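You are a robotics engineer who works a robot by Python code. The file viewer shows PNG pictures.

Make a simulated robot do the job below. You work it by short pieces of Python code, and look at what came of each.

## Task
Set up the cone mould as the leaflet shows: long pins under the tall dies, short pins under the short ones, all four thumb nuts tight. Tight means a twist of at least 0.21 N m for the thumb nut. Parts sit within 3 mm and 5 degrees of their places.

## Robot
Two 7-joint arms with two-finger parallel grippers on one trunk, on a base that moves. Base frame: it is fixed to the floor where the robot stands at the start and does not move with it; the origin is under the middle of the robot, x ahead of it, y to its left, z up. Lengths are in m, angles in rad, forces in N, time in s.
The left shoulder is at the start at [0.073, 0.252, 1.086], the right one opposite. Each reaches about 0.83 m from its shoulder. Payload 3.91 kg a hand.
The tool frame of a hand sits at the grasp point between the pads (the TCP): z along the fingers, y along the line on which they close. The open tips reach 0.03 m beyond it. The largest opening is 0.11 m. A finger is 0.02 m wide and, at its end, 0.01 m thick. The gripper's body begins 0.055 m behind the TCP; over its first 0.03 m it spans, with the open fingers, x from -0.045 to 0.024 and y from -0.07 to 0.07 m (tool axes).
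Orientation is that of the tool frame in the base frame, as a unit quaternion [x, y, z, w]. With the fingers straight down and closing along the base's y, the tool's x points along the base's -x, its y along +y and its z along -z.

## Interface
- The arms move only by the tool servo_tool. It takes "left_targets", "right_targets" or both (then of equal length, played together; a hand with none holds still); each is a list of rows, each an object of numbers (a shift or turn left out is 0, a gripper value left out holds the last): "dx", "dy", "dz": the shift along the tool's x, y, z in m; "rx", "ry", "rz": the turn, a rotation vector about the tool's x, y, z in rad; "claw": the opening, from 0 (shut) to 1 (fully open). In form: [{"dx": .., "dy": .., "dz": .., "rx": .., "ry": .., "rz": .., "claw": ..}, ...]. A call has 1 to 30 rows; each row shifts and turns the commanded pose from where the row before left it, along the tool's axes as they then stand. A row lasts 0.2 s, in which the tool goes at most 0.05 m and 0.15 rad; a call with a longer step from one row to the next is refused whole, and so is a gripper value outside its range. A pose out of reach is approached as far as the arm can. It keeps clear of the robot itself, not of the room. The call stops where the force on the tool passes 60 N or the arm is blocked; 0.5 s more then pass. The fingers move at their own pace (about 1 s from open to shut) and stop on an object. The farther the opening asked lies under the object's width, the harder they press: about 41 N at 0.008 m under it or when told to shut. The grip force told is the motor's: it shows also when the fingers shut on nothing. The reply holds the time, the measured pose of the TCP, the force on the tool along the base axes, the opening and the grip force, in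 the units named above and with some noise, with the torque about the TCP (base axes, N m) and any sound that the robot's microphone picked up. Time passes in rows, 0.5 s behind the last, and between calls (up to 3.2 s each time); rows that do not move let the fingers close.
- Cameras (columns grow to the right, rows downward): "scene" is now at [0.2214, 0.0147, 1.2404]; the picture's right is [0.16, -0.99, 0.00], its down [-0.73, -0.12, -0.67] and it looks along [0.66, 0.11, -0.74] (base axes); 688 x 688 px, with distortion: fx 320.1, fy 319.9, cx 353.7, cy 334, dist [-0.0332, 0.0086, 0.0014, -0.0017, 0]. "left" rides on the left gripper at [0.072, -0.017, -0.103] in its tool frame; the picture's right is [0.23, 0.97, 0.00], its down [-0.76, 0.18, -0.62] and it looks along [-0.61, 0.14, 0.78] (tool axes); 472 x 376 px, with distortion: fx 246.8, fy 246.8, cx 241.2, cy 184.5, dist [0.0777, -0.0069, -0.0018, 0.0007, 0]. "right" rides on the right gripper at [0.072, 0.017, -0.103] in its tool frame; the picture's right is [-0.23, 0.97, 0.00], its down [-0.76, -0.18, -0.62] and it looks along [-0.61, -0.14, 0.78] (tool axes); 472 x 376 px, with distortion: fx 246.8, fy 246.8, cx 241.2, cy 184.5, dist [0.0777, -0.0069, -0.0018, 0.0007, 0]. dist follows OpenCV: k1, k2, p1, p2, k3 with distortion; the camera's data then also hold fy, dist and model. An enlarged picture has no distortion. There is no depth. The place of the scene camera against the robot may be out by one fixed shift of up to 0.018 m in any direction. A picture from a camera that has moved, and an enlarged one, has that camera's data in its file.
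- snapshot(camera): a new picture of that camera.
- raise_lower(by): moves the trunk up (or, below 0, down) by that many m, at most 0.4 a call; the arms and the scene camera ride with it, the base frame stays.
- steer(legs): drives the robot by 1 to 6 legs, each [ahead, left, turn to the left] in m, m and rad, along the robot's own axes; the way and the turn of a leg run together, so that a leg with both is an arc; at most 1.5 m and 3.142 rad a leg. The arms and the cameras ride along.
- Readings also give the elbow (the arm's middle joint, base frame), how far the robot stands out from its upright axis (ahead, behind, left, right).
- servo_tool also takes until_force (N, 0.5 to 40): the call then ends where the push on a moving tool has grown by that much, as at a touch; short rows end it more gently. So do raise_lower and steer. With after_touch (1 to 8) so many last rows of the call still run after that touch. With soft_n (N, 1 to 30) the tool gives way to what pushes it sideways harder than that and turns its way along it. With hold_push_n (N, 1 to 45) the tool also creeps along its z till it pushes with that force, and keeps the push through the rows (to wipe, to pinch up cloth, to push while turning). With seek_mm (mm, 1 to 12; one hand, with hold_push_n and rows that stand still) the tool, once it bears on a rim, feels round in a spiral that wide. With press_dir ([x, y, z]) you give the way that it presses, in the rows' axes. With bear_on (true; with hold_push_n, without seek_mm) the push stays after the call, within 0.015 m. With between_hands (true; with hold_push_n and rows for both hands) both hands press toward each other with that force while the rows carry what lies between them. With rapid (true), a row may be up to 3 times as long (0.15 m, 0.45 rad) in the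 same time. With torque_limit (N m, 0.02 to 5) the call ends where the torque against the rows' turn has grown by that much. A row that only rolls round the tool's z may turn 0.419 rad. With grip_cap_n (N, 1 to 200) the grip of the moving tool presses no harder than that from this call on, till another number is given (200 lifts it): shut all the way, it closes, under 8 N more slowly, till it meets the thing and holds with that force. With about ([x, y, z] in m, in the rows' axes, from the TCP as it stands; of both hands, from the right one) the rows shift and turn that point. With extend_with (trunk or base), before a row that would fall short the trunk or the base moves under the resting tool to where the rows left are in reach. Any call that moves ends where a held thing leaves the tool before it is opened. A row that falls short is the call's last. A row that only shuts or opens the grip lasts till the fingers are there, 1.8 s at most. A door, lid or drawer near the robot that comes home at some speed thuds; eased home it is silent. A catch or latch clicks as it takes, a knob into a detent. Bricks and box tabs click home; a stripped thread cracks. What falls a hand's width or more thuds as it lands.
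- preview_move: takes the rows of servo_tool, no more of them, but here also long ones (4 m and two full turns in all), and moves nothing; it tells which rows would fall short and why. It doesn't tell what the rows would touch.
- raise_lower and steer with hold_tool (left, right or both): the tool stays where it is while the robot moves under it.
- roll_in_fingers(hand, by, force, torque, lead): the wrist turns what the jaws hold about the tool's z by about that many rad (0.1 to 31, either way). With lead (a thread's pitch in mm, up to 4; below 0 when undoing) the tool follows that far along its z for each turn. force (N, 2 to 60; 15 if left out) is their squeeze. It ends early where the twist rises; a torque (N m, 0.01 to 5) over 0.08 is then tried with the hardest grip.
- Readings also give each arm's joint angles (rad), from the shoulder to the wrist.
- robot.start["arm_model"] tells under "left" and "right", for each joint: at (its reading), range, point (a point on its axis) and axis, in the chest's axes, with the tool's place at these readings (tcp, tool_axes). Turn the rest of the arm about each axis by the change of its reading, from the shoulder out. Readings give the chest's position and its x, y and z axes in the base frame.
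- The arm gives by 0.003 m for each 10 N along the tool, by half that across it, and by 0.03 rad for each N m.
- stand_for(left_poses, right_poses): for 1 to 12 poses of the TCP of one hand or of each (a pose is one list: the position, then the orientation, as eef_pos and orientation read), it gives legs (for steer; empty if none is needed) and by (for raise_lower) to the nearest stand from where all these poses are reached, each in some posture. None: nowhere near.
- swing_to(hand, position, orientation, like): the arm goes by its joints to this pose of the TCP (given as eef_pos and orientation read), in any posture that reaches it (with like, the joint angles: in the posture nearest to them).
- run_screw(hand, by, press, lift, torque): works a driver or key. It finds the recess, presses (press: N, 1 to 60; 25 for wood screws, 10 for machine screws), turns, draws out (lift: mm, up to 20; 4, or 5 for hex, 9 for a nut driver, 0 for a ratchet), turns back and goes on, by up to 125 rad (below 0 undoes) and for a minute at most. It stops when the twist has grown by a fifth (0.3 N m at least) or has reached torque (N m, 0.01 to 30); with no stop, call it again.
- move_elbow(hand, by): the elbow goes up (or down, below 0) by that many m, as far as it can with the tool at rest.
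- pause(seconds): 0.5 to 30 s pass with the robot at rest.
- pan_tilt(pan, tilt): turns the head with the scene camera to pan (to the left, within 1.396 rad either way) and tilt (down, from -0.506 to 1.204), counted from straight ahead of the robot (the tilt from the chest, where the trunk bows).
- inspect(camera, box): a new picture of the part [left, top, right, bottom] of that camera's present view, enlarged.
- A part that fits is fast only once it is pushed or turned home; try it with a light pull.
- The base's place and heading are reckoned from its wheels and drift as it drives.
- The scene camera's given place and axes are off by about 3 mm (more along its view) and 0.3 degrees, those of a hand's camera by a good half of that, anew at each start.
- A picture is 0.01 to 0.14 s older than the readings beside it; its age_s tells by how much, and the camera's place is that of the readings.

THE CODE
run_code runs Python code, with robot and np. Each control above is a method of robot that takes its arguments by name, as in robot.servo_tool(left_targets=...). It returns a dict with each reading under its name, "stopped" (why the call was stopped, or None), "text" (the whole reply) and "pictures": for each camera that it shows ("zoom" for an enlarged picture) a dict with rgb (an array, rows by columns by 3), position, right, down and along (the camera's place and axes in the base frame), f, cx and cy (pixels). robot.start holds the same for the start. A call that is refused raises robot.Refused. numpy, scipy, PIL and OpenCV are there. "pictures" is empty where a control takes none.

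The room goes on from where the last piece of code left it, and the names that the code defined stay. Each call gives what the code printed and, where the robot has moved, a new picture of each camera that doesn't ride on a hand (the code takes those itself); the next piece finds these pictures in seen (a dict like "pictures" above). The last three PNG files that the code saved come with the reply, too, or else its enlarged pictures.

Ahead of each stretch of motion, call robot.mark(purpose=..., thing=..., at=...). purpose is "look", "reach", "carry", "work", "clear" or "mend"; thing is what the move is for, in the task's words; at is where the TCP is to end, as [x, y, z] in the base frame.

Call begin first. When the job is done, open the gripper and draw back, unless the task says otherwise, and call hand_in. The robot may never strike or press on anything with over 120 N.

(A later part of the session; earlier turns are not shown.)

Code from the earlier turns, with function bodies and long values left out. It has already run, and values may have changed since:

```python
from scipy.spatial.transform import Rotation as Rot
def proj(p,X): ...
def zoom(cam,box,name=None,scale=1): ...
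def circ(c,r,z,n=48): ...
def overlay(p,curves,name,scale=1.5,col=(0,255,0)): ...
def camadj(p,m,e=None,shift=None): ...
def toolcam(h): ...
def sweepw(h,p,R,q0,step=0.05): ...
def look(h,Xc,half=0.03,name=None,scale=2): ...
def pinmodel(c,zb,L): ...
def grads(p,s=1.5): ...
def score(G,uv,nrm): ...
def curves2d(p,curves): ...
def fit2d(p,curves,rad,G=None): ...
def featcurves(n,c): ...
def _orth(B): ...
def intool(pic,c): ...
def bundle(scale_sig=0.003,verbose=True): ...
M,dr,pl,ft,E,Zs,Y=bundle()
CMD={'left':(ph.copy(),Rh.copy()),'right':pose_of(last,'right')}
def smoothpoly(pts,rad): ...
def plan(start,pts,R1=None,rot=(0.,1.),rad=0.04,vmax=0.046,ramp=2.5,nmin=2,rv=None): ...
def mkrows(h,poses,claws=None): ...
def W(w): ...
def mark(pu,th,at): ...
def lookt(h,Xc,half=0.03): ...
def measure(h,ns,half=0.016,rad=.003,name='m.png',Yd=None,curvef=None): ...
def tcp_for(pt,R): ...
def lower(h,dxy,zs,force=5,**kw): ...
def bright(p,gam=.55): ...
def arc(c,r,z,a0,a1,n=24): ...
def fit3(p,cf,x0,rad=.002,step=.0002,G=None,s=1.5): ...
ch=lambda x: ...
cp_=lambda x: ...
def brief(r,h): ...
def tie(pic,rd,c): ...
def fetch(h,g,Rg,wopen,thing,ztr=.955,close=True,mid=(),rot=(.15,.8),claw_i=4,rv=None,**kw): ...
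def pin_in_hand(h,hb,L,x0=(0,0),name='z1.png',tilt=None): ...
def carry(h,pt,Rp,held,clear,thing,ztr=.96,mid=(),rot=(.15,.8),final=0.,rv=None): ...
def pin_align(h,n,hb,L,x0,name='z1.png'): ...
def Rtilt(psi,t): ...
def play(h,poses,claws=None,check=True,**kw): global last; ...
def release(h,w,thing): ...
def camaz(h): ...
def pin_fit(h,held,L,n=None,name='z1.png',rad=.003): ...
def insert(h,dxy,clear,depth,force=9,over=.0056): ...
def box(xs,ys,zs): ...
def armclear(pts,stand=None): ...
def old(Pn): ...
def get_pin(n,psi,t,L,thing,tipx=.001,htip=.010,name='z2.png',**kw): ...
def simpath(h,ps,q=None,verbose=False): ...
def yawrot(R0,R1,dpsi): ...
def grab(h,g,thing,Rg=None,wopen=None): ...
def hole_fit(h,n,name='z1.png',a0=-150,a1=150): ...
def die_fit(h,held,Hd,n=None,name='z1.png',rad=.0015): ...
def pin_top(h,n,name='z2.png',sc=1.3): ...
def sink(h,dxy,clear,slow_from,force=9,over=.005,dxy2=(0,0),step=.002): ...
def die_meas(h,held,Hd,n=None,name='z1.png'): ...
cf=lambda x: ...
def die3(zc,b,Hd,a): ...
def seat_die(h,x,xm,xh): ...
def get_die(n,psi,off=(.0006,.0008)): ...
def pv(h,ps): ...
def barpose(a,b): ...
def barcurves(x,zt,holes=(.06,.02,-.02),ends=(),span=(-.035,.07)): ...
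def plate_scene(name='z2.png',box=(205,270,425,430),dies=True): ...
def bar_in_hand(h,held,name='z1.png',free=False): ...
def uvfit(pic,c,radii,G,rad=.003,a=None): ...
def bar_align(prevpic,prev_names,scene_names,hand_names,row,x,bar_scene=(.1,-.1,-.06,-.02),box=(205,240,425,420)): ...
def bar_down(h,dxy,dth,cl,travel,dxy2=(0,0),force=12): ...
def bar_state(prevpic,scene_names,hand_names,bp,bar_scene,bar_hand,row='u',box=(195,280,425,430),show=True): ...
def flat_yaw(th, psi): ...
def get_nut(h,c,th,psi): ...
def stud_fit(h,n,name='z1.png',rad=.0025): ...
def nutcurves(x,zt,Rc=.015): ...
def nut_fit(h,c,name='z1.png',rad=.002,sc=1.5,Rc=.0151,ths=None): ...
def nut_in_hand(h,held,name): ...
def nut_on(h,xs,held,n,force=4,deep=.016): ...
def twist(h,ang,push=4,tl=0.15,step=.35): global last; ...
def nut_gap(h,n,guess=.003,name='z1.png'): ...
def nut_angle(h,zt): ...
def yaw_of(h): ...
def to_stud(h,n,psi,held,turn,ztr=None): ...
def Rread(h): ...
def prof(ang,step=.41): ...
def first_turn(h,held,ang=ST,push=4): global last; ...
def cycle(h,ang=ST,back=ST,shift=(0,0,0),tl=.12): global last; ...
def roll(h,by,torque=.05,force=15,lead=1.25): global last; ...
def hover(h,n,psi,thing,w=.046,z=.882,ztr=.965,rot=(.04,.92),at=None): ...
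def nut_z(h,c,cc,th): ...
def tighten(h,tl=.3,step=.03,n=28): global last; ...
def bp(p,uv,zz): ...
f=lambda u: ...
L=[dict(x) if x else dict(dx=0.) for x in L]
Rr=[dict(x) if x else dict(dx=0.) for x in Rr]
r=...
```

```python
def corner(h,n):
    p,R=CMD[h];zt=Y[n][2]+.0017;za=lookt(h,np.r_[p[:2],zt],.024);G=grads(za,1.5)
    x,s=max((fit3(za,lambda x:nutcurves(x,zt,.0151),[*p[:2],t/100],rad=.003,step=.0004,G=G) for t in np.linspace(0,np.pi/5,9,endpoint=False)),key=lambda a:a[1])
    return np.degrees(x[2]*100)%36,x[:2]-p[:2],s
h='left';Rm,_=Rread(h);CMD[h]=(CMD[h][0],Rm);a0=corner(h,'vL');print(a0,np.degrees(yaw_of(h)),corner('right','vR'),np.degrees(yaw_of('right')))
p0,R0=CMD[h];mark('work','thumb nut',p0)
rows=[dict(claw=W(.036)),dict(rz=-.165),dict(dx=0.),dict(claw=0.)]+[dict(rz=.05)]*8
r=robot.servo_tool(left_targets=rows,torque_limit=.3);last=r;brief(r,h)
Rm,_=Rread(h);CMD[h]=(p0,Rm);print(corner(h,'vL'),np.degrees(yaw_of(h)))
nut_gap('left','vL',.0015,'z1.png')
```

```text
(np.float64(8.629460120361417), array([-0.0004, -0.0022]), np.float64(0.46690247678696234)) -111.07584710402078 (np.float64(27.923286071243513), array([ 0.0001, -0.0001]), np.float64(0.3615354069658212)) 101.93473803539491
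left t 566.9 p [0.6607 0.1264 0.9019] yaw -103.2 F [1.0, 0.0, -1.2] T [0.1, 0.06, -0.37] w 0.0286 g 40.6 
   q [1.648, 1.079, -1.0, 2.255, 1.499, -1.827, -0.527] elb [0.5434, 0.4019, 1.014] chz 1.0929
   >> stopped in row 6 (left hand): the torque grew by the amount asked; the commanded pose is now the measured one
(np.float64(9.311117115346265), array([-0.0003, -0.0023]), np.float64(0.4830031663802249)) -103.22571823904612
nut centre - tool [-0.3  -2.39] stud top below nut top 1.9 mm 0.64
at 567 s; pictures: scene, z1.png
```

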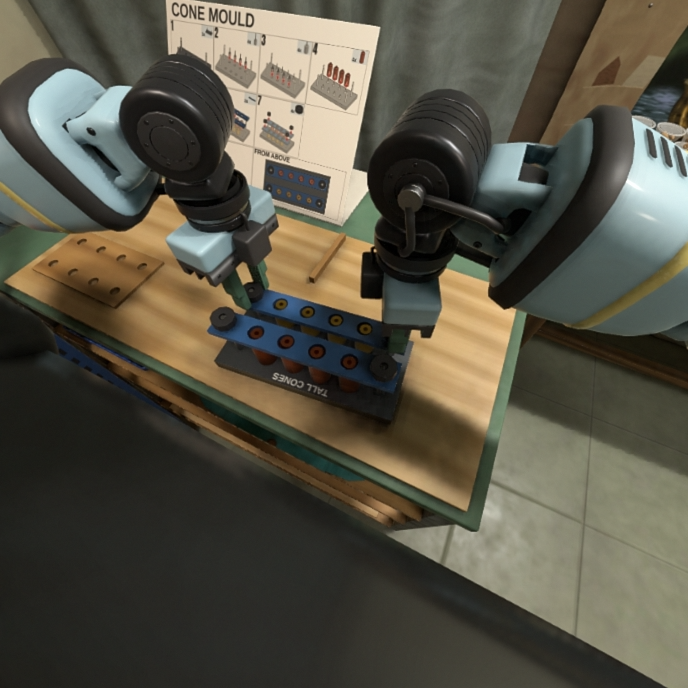

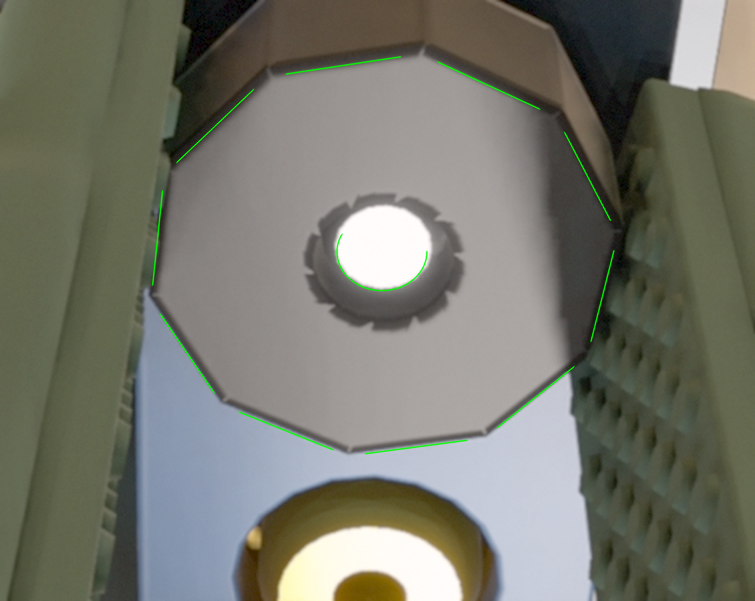

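```python
h='right';Rm,_=Rread(h);CMD[h]=(CMD[h][0],Rm);p0=CMD[h][0];mark('work','thumb nut',p0)
r=robot.servo_tool(right_targets=[dict(rz=.05)]*3,torque_limit=.36);last=r;brief(r,h)
print('left',r['left_torque'])
Rm,_=Rread(h);CMD[h]=(p0,Rm);print(corner(h,'vR'),np.degrees(yaw_of(h)))
nut_gap('right','vR',.0015,'z1.png')
```

```text
right t 568.2 p [ 0.6499 -0.0741  0.9036] yaw 94.6 F [-0.1, -0.4, 0.3] T [-0.03, 0.08, 0.39] w 0.0286 g 41.2 
   q [1.983, -0.005, -1.405, 1.62, -1.693, 1.745, 2.922] elb [0.5794, -0.3715, 1.044] chz 1.0929
left [0.1, -0.21, -0.18]
(np.float64(22.851009879768377), array([ 0.0001, -0.0001]), np.float64(0.36757595000593124)) 94.66301507726264
nut centre - tool [0.06 0.03] stud top below nut top 1.7 mm 0.7
at 568 s; pictures: scene, z1.png
```

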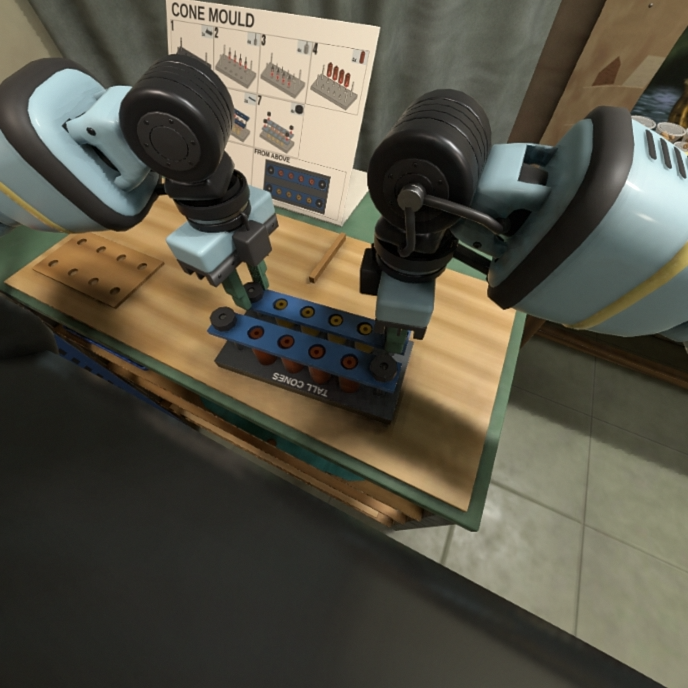

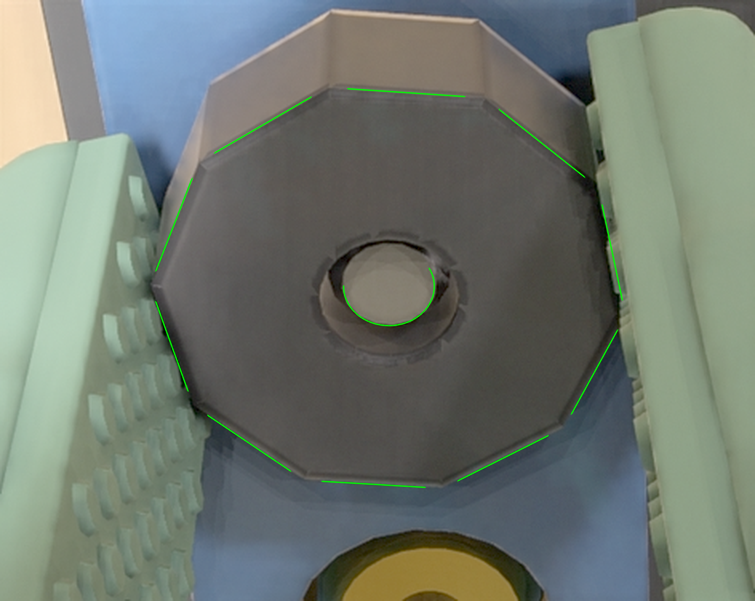

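```python
pL,RL=CMD['left'];pR,RR=CMD['right']
eL=np.array([.70,.27,.99]);eR=np.array([.67,-.23,.99])
psL=plan(CMD['left'],[np.r_[pL[:2],.99],eL],None,ramp=3,rad=.035,nmin=12)
psR=plan(CMD['right'],[np.r_[pR[:2],.99],eR],None,ramp=3,rad=.035,nmin=12)
print(len(psL),len(psR))
for (a,_),(b,_) in zip(psL,psR): print((a-pL).round(3),(b-pR).round(3))
simpath('left',psL)
rowsL=[dict(claw=W(.038))]+mkrows('left',psL,{7:W(.06)});rowsR=[dict(claw=W(.038))]+mkrows('right',psR,{7:W(.06)})
print(robot.preview_move(left_targets=rowsL,right_targets=rowsR)['text'])
```

```text
12 12
[0.    0.    0.004] [0.    0.    0.004]
[0.    0.    0.017] [0.    0.    0.017]
[0.    0.    0.037] [0.    0.    0.039]
[0.    0.001 0.062] [ 0.    -0.001  0.064]
[0.004 0.014 0.082] [ 0.002 -0.016  0.084]
[0.01  0.037 0.086] [ 0.005 -0.041  0.088]
[0.016 0.061 0.086] [ 0.008 -0.066  0.088]
[0.022 0.085 0.086] [ 0.012 -0.092  0.088]
[0.029 0.109 0.086] [ 0.015 -0.117  0.088]
[0.034 0.129 0.086] [ 0.018 -0.138  0.088]
[0.037 0.141 0.086] [ 0.019 -0.151  0.088]
[0.038 0.145 0.086] [ 0.02  -0.155  0.088]
rows 12 min hand 0.213 arm 0.054 elbow centre 0.129 qmin [ 1.66  1.05 -0.99  1.99  1.51 -1.99 -1.01] qmax [ 1.82  1.36 -0.85  2.25  1.7  -1.84 -0.49]
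every row is in reach
at 568 s; pictures: scene
```

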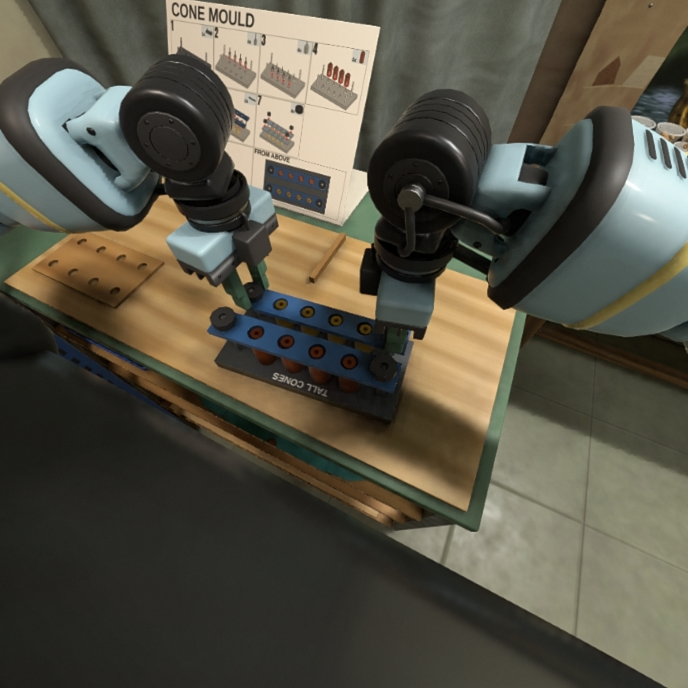

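```python
mark('clear','thumb nut',eL)
r=robot.servo_tool(left_targets=rowsL,right_targets=rowsR);last=r;brief(r,'left');brief(r,'right')
CMD['left']=psL[-1];CMD['right']=psR[-1]
z=zoom('scene',[200,265,425,435]);overlay(bright(z,.7),[],'a.png',1.6)
z2=zoom('scene',[160,0,385,225]);overlay(z2,[],'b.png',1.6)
```

```text
left t 571.5 p [0.6967 0.2707 0.9874] yaw -102.2 F [0.0, 0.2, -0.6] T [0.01, -0.01, 0.0] w 0.0596 g 0.0 
   q [1.937, 1.4, -1.075, 2.009, 1.684, -1.876, -0.997] elb [0.4714, 0.4571, 1.0819] chz 1.0928
right t 571.5 p [ 0.6688 -0.2294  0.9897] yaw 94.1 F [0.8, -0.8, -0.3] T [0.01, 0.04, -0.02] w 0.0595 g 0.1 
   q [2.276, 0.426, -1.477, 1.796, -1.389, 1.695, 2.719] elb [0.5355, -0.5081, 1.1362] chz 1.0928
at 572 s; pictures: scene, a.png, b.png
```

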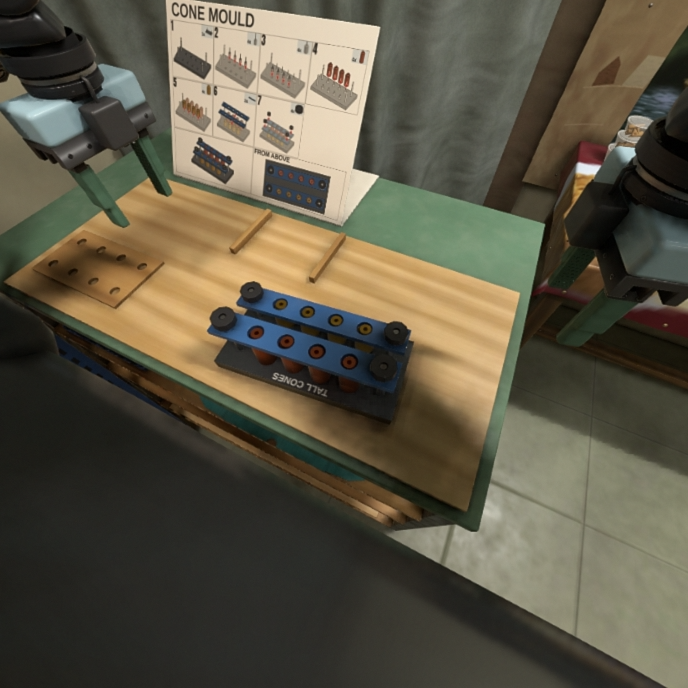

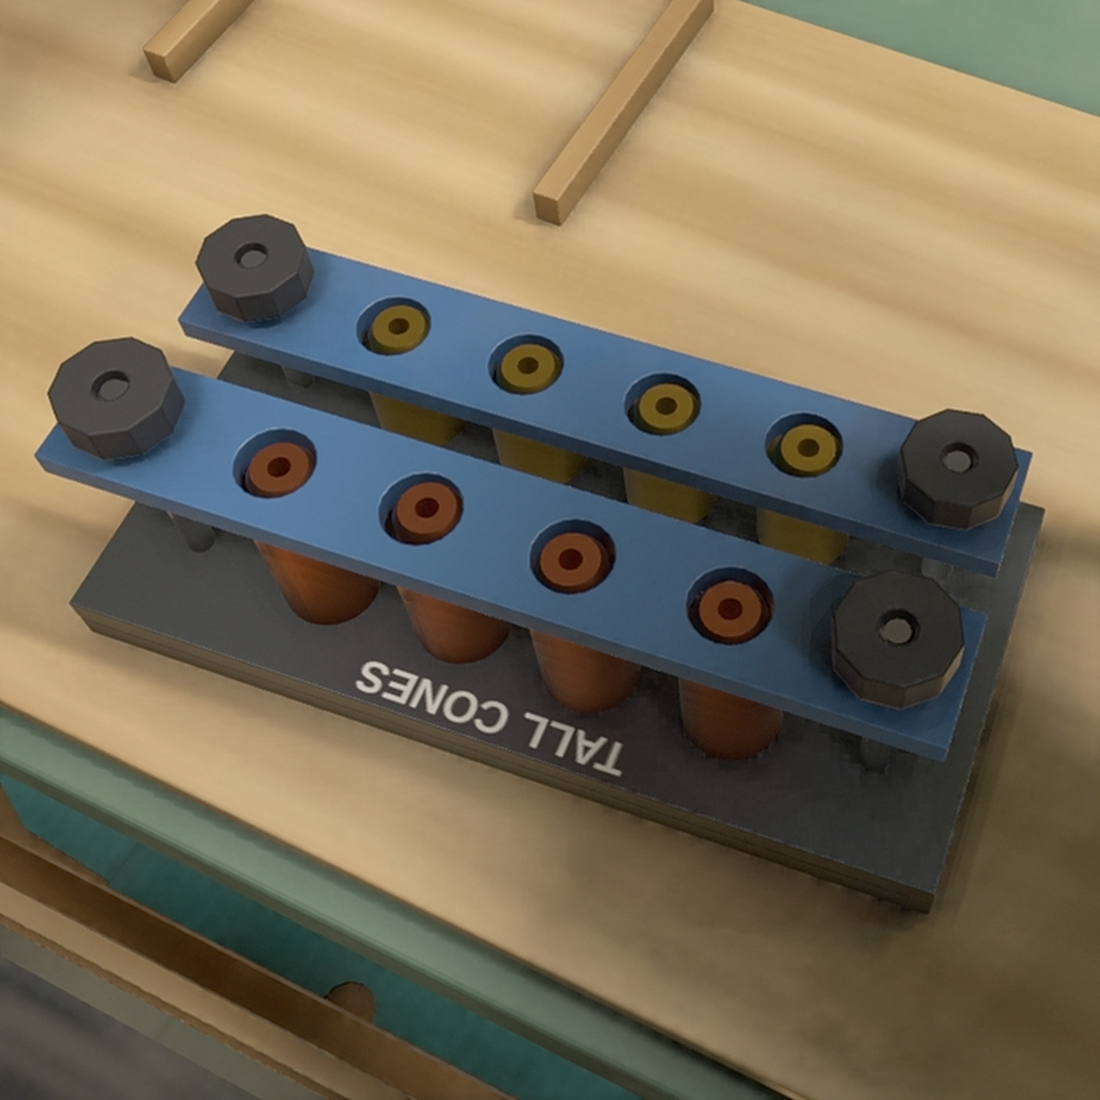

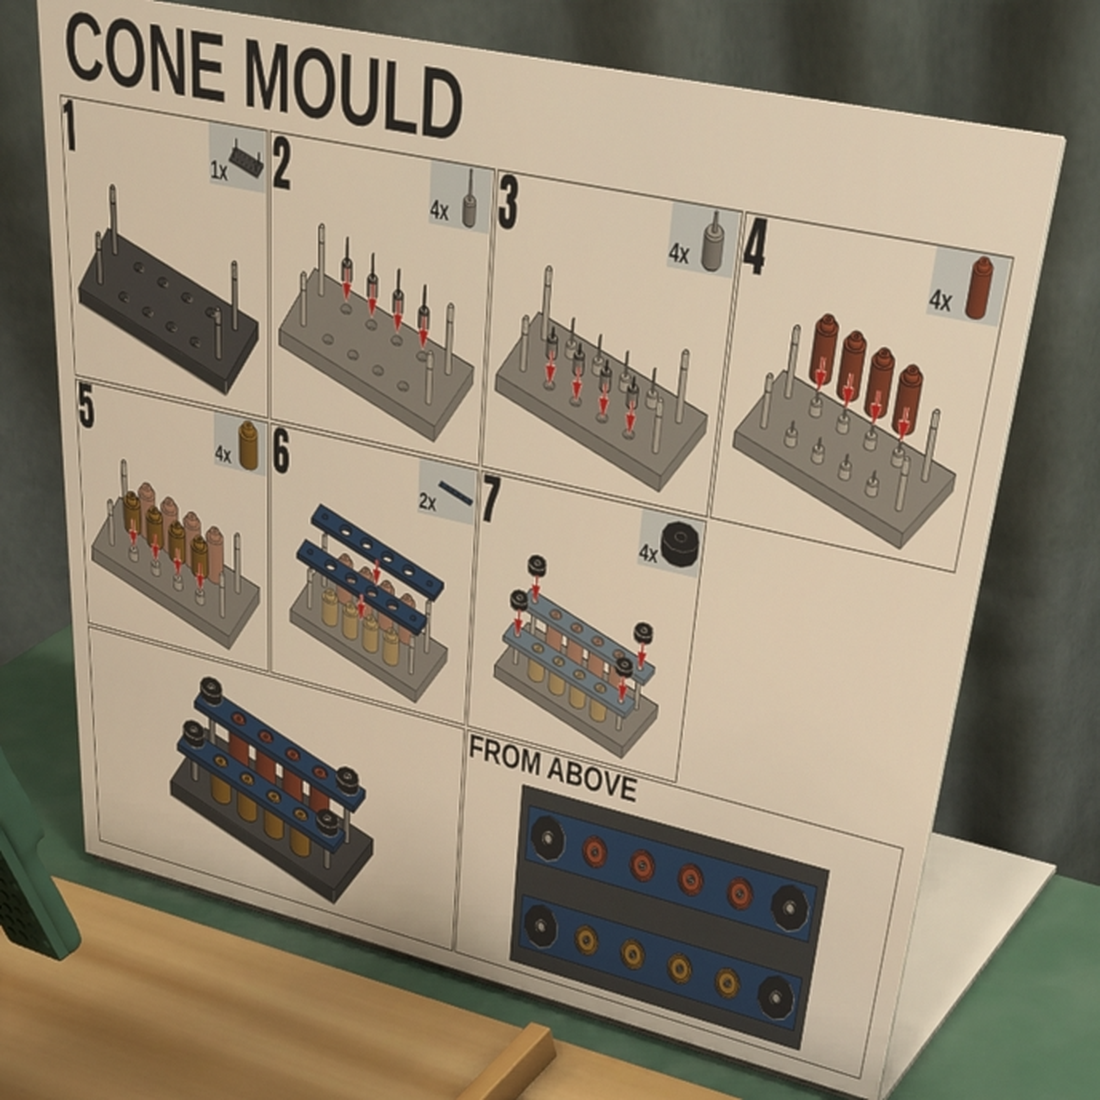

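```python
zz=zoom('scene',[200,265,425,435]);zz=camadj(zz,M['s']) if 's' in M else zz
snap=robot.snapshot(camera='scene')['pictures']['scene']
cur=[]
for n in ('uL','uR','vL','vR'):
    zt=Y[n][2]+.0016;uv=proj(camadj(snap,M['s']),np.r_[Y[n][:2],zt]);za=camadj(zoom('scene',[uv[0]-28,uv[1]-28,uv[0]+28,uv[1]+28]),M['s']);G=grads(za,1.5)
    x,s=max((fit3(za,lambda x:nutcurves(x,zt,.0149),[*Y[n][:2],t/100],rad=.003,step=.0004,G=G) for t in np.linspace(0,np.pi/5,9,endpoint=False)),key=lambda a:a[1])
    print(n,'nut top off expected (mm)',((x[:2]-Y[n][:2])*1000).round(1),'corner %.1f'%(np.degrees(x[2]*100)%36),round(s,2));cur+=nutcurves(x,zt,.0149)
for k,zb in (('T',.8854),('S',.8674)):
    for i in range(4): c=Y[k+str(i)];cur+=[circ(c[:2]+[.001,.001],.0098,zb,40)]
overlay(bright(zz,.7),cur,'a.png',1.6)
```

```text
uL nut top off expected (mm) [0.9 1.2] corner 7.6 0.43
uR nut top off expected (mm) [ 0.6 -0. ] corner 18.0 0.34
vL nut top off expected (mm) [1. 1.] corner 9.4 0.46
vR nut top off expected (mm) [0.9 0. ] corner 23.2 0.45
at 572 s; pictures: a.png
```

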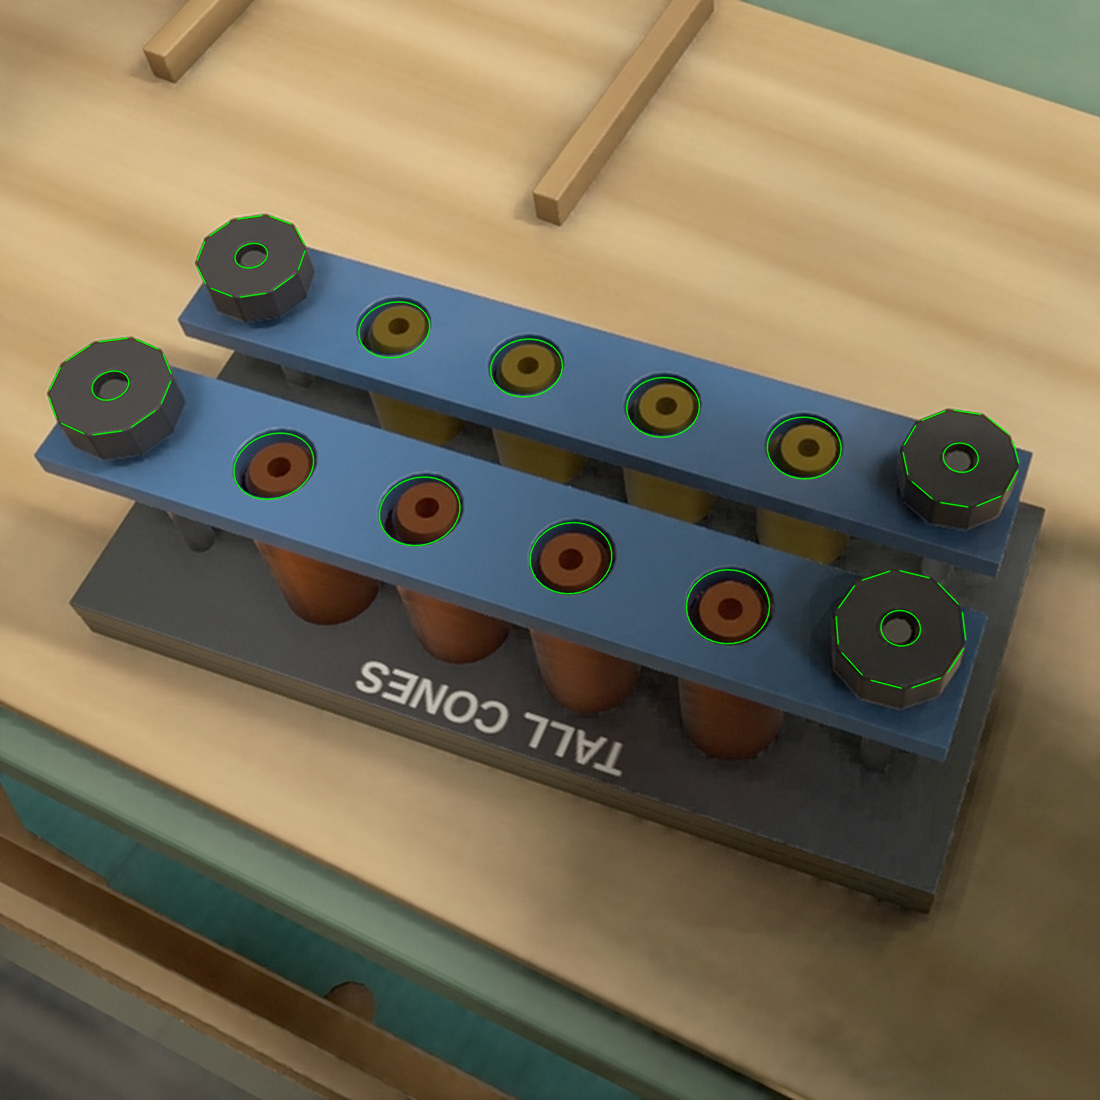

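Request:
hand_in()

```text
Handed in.
```

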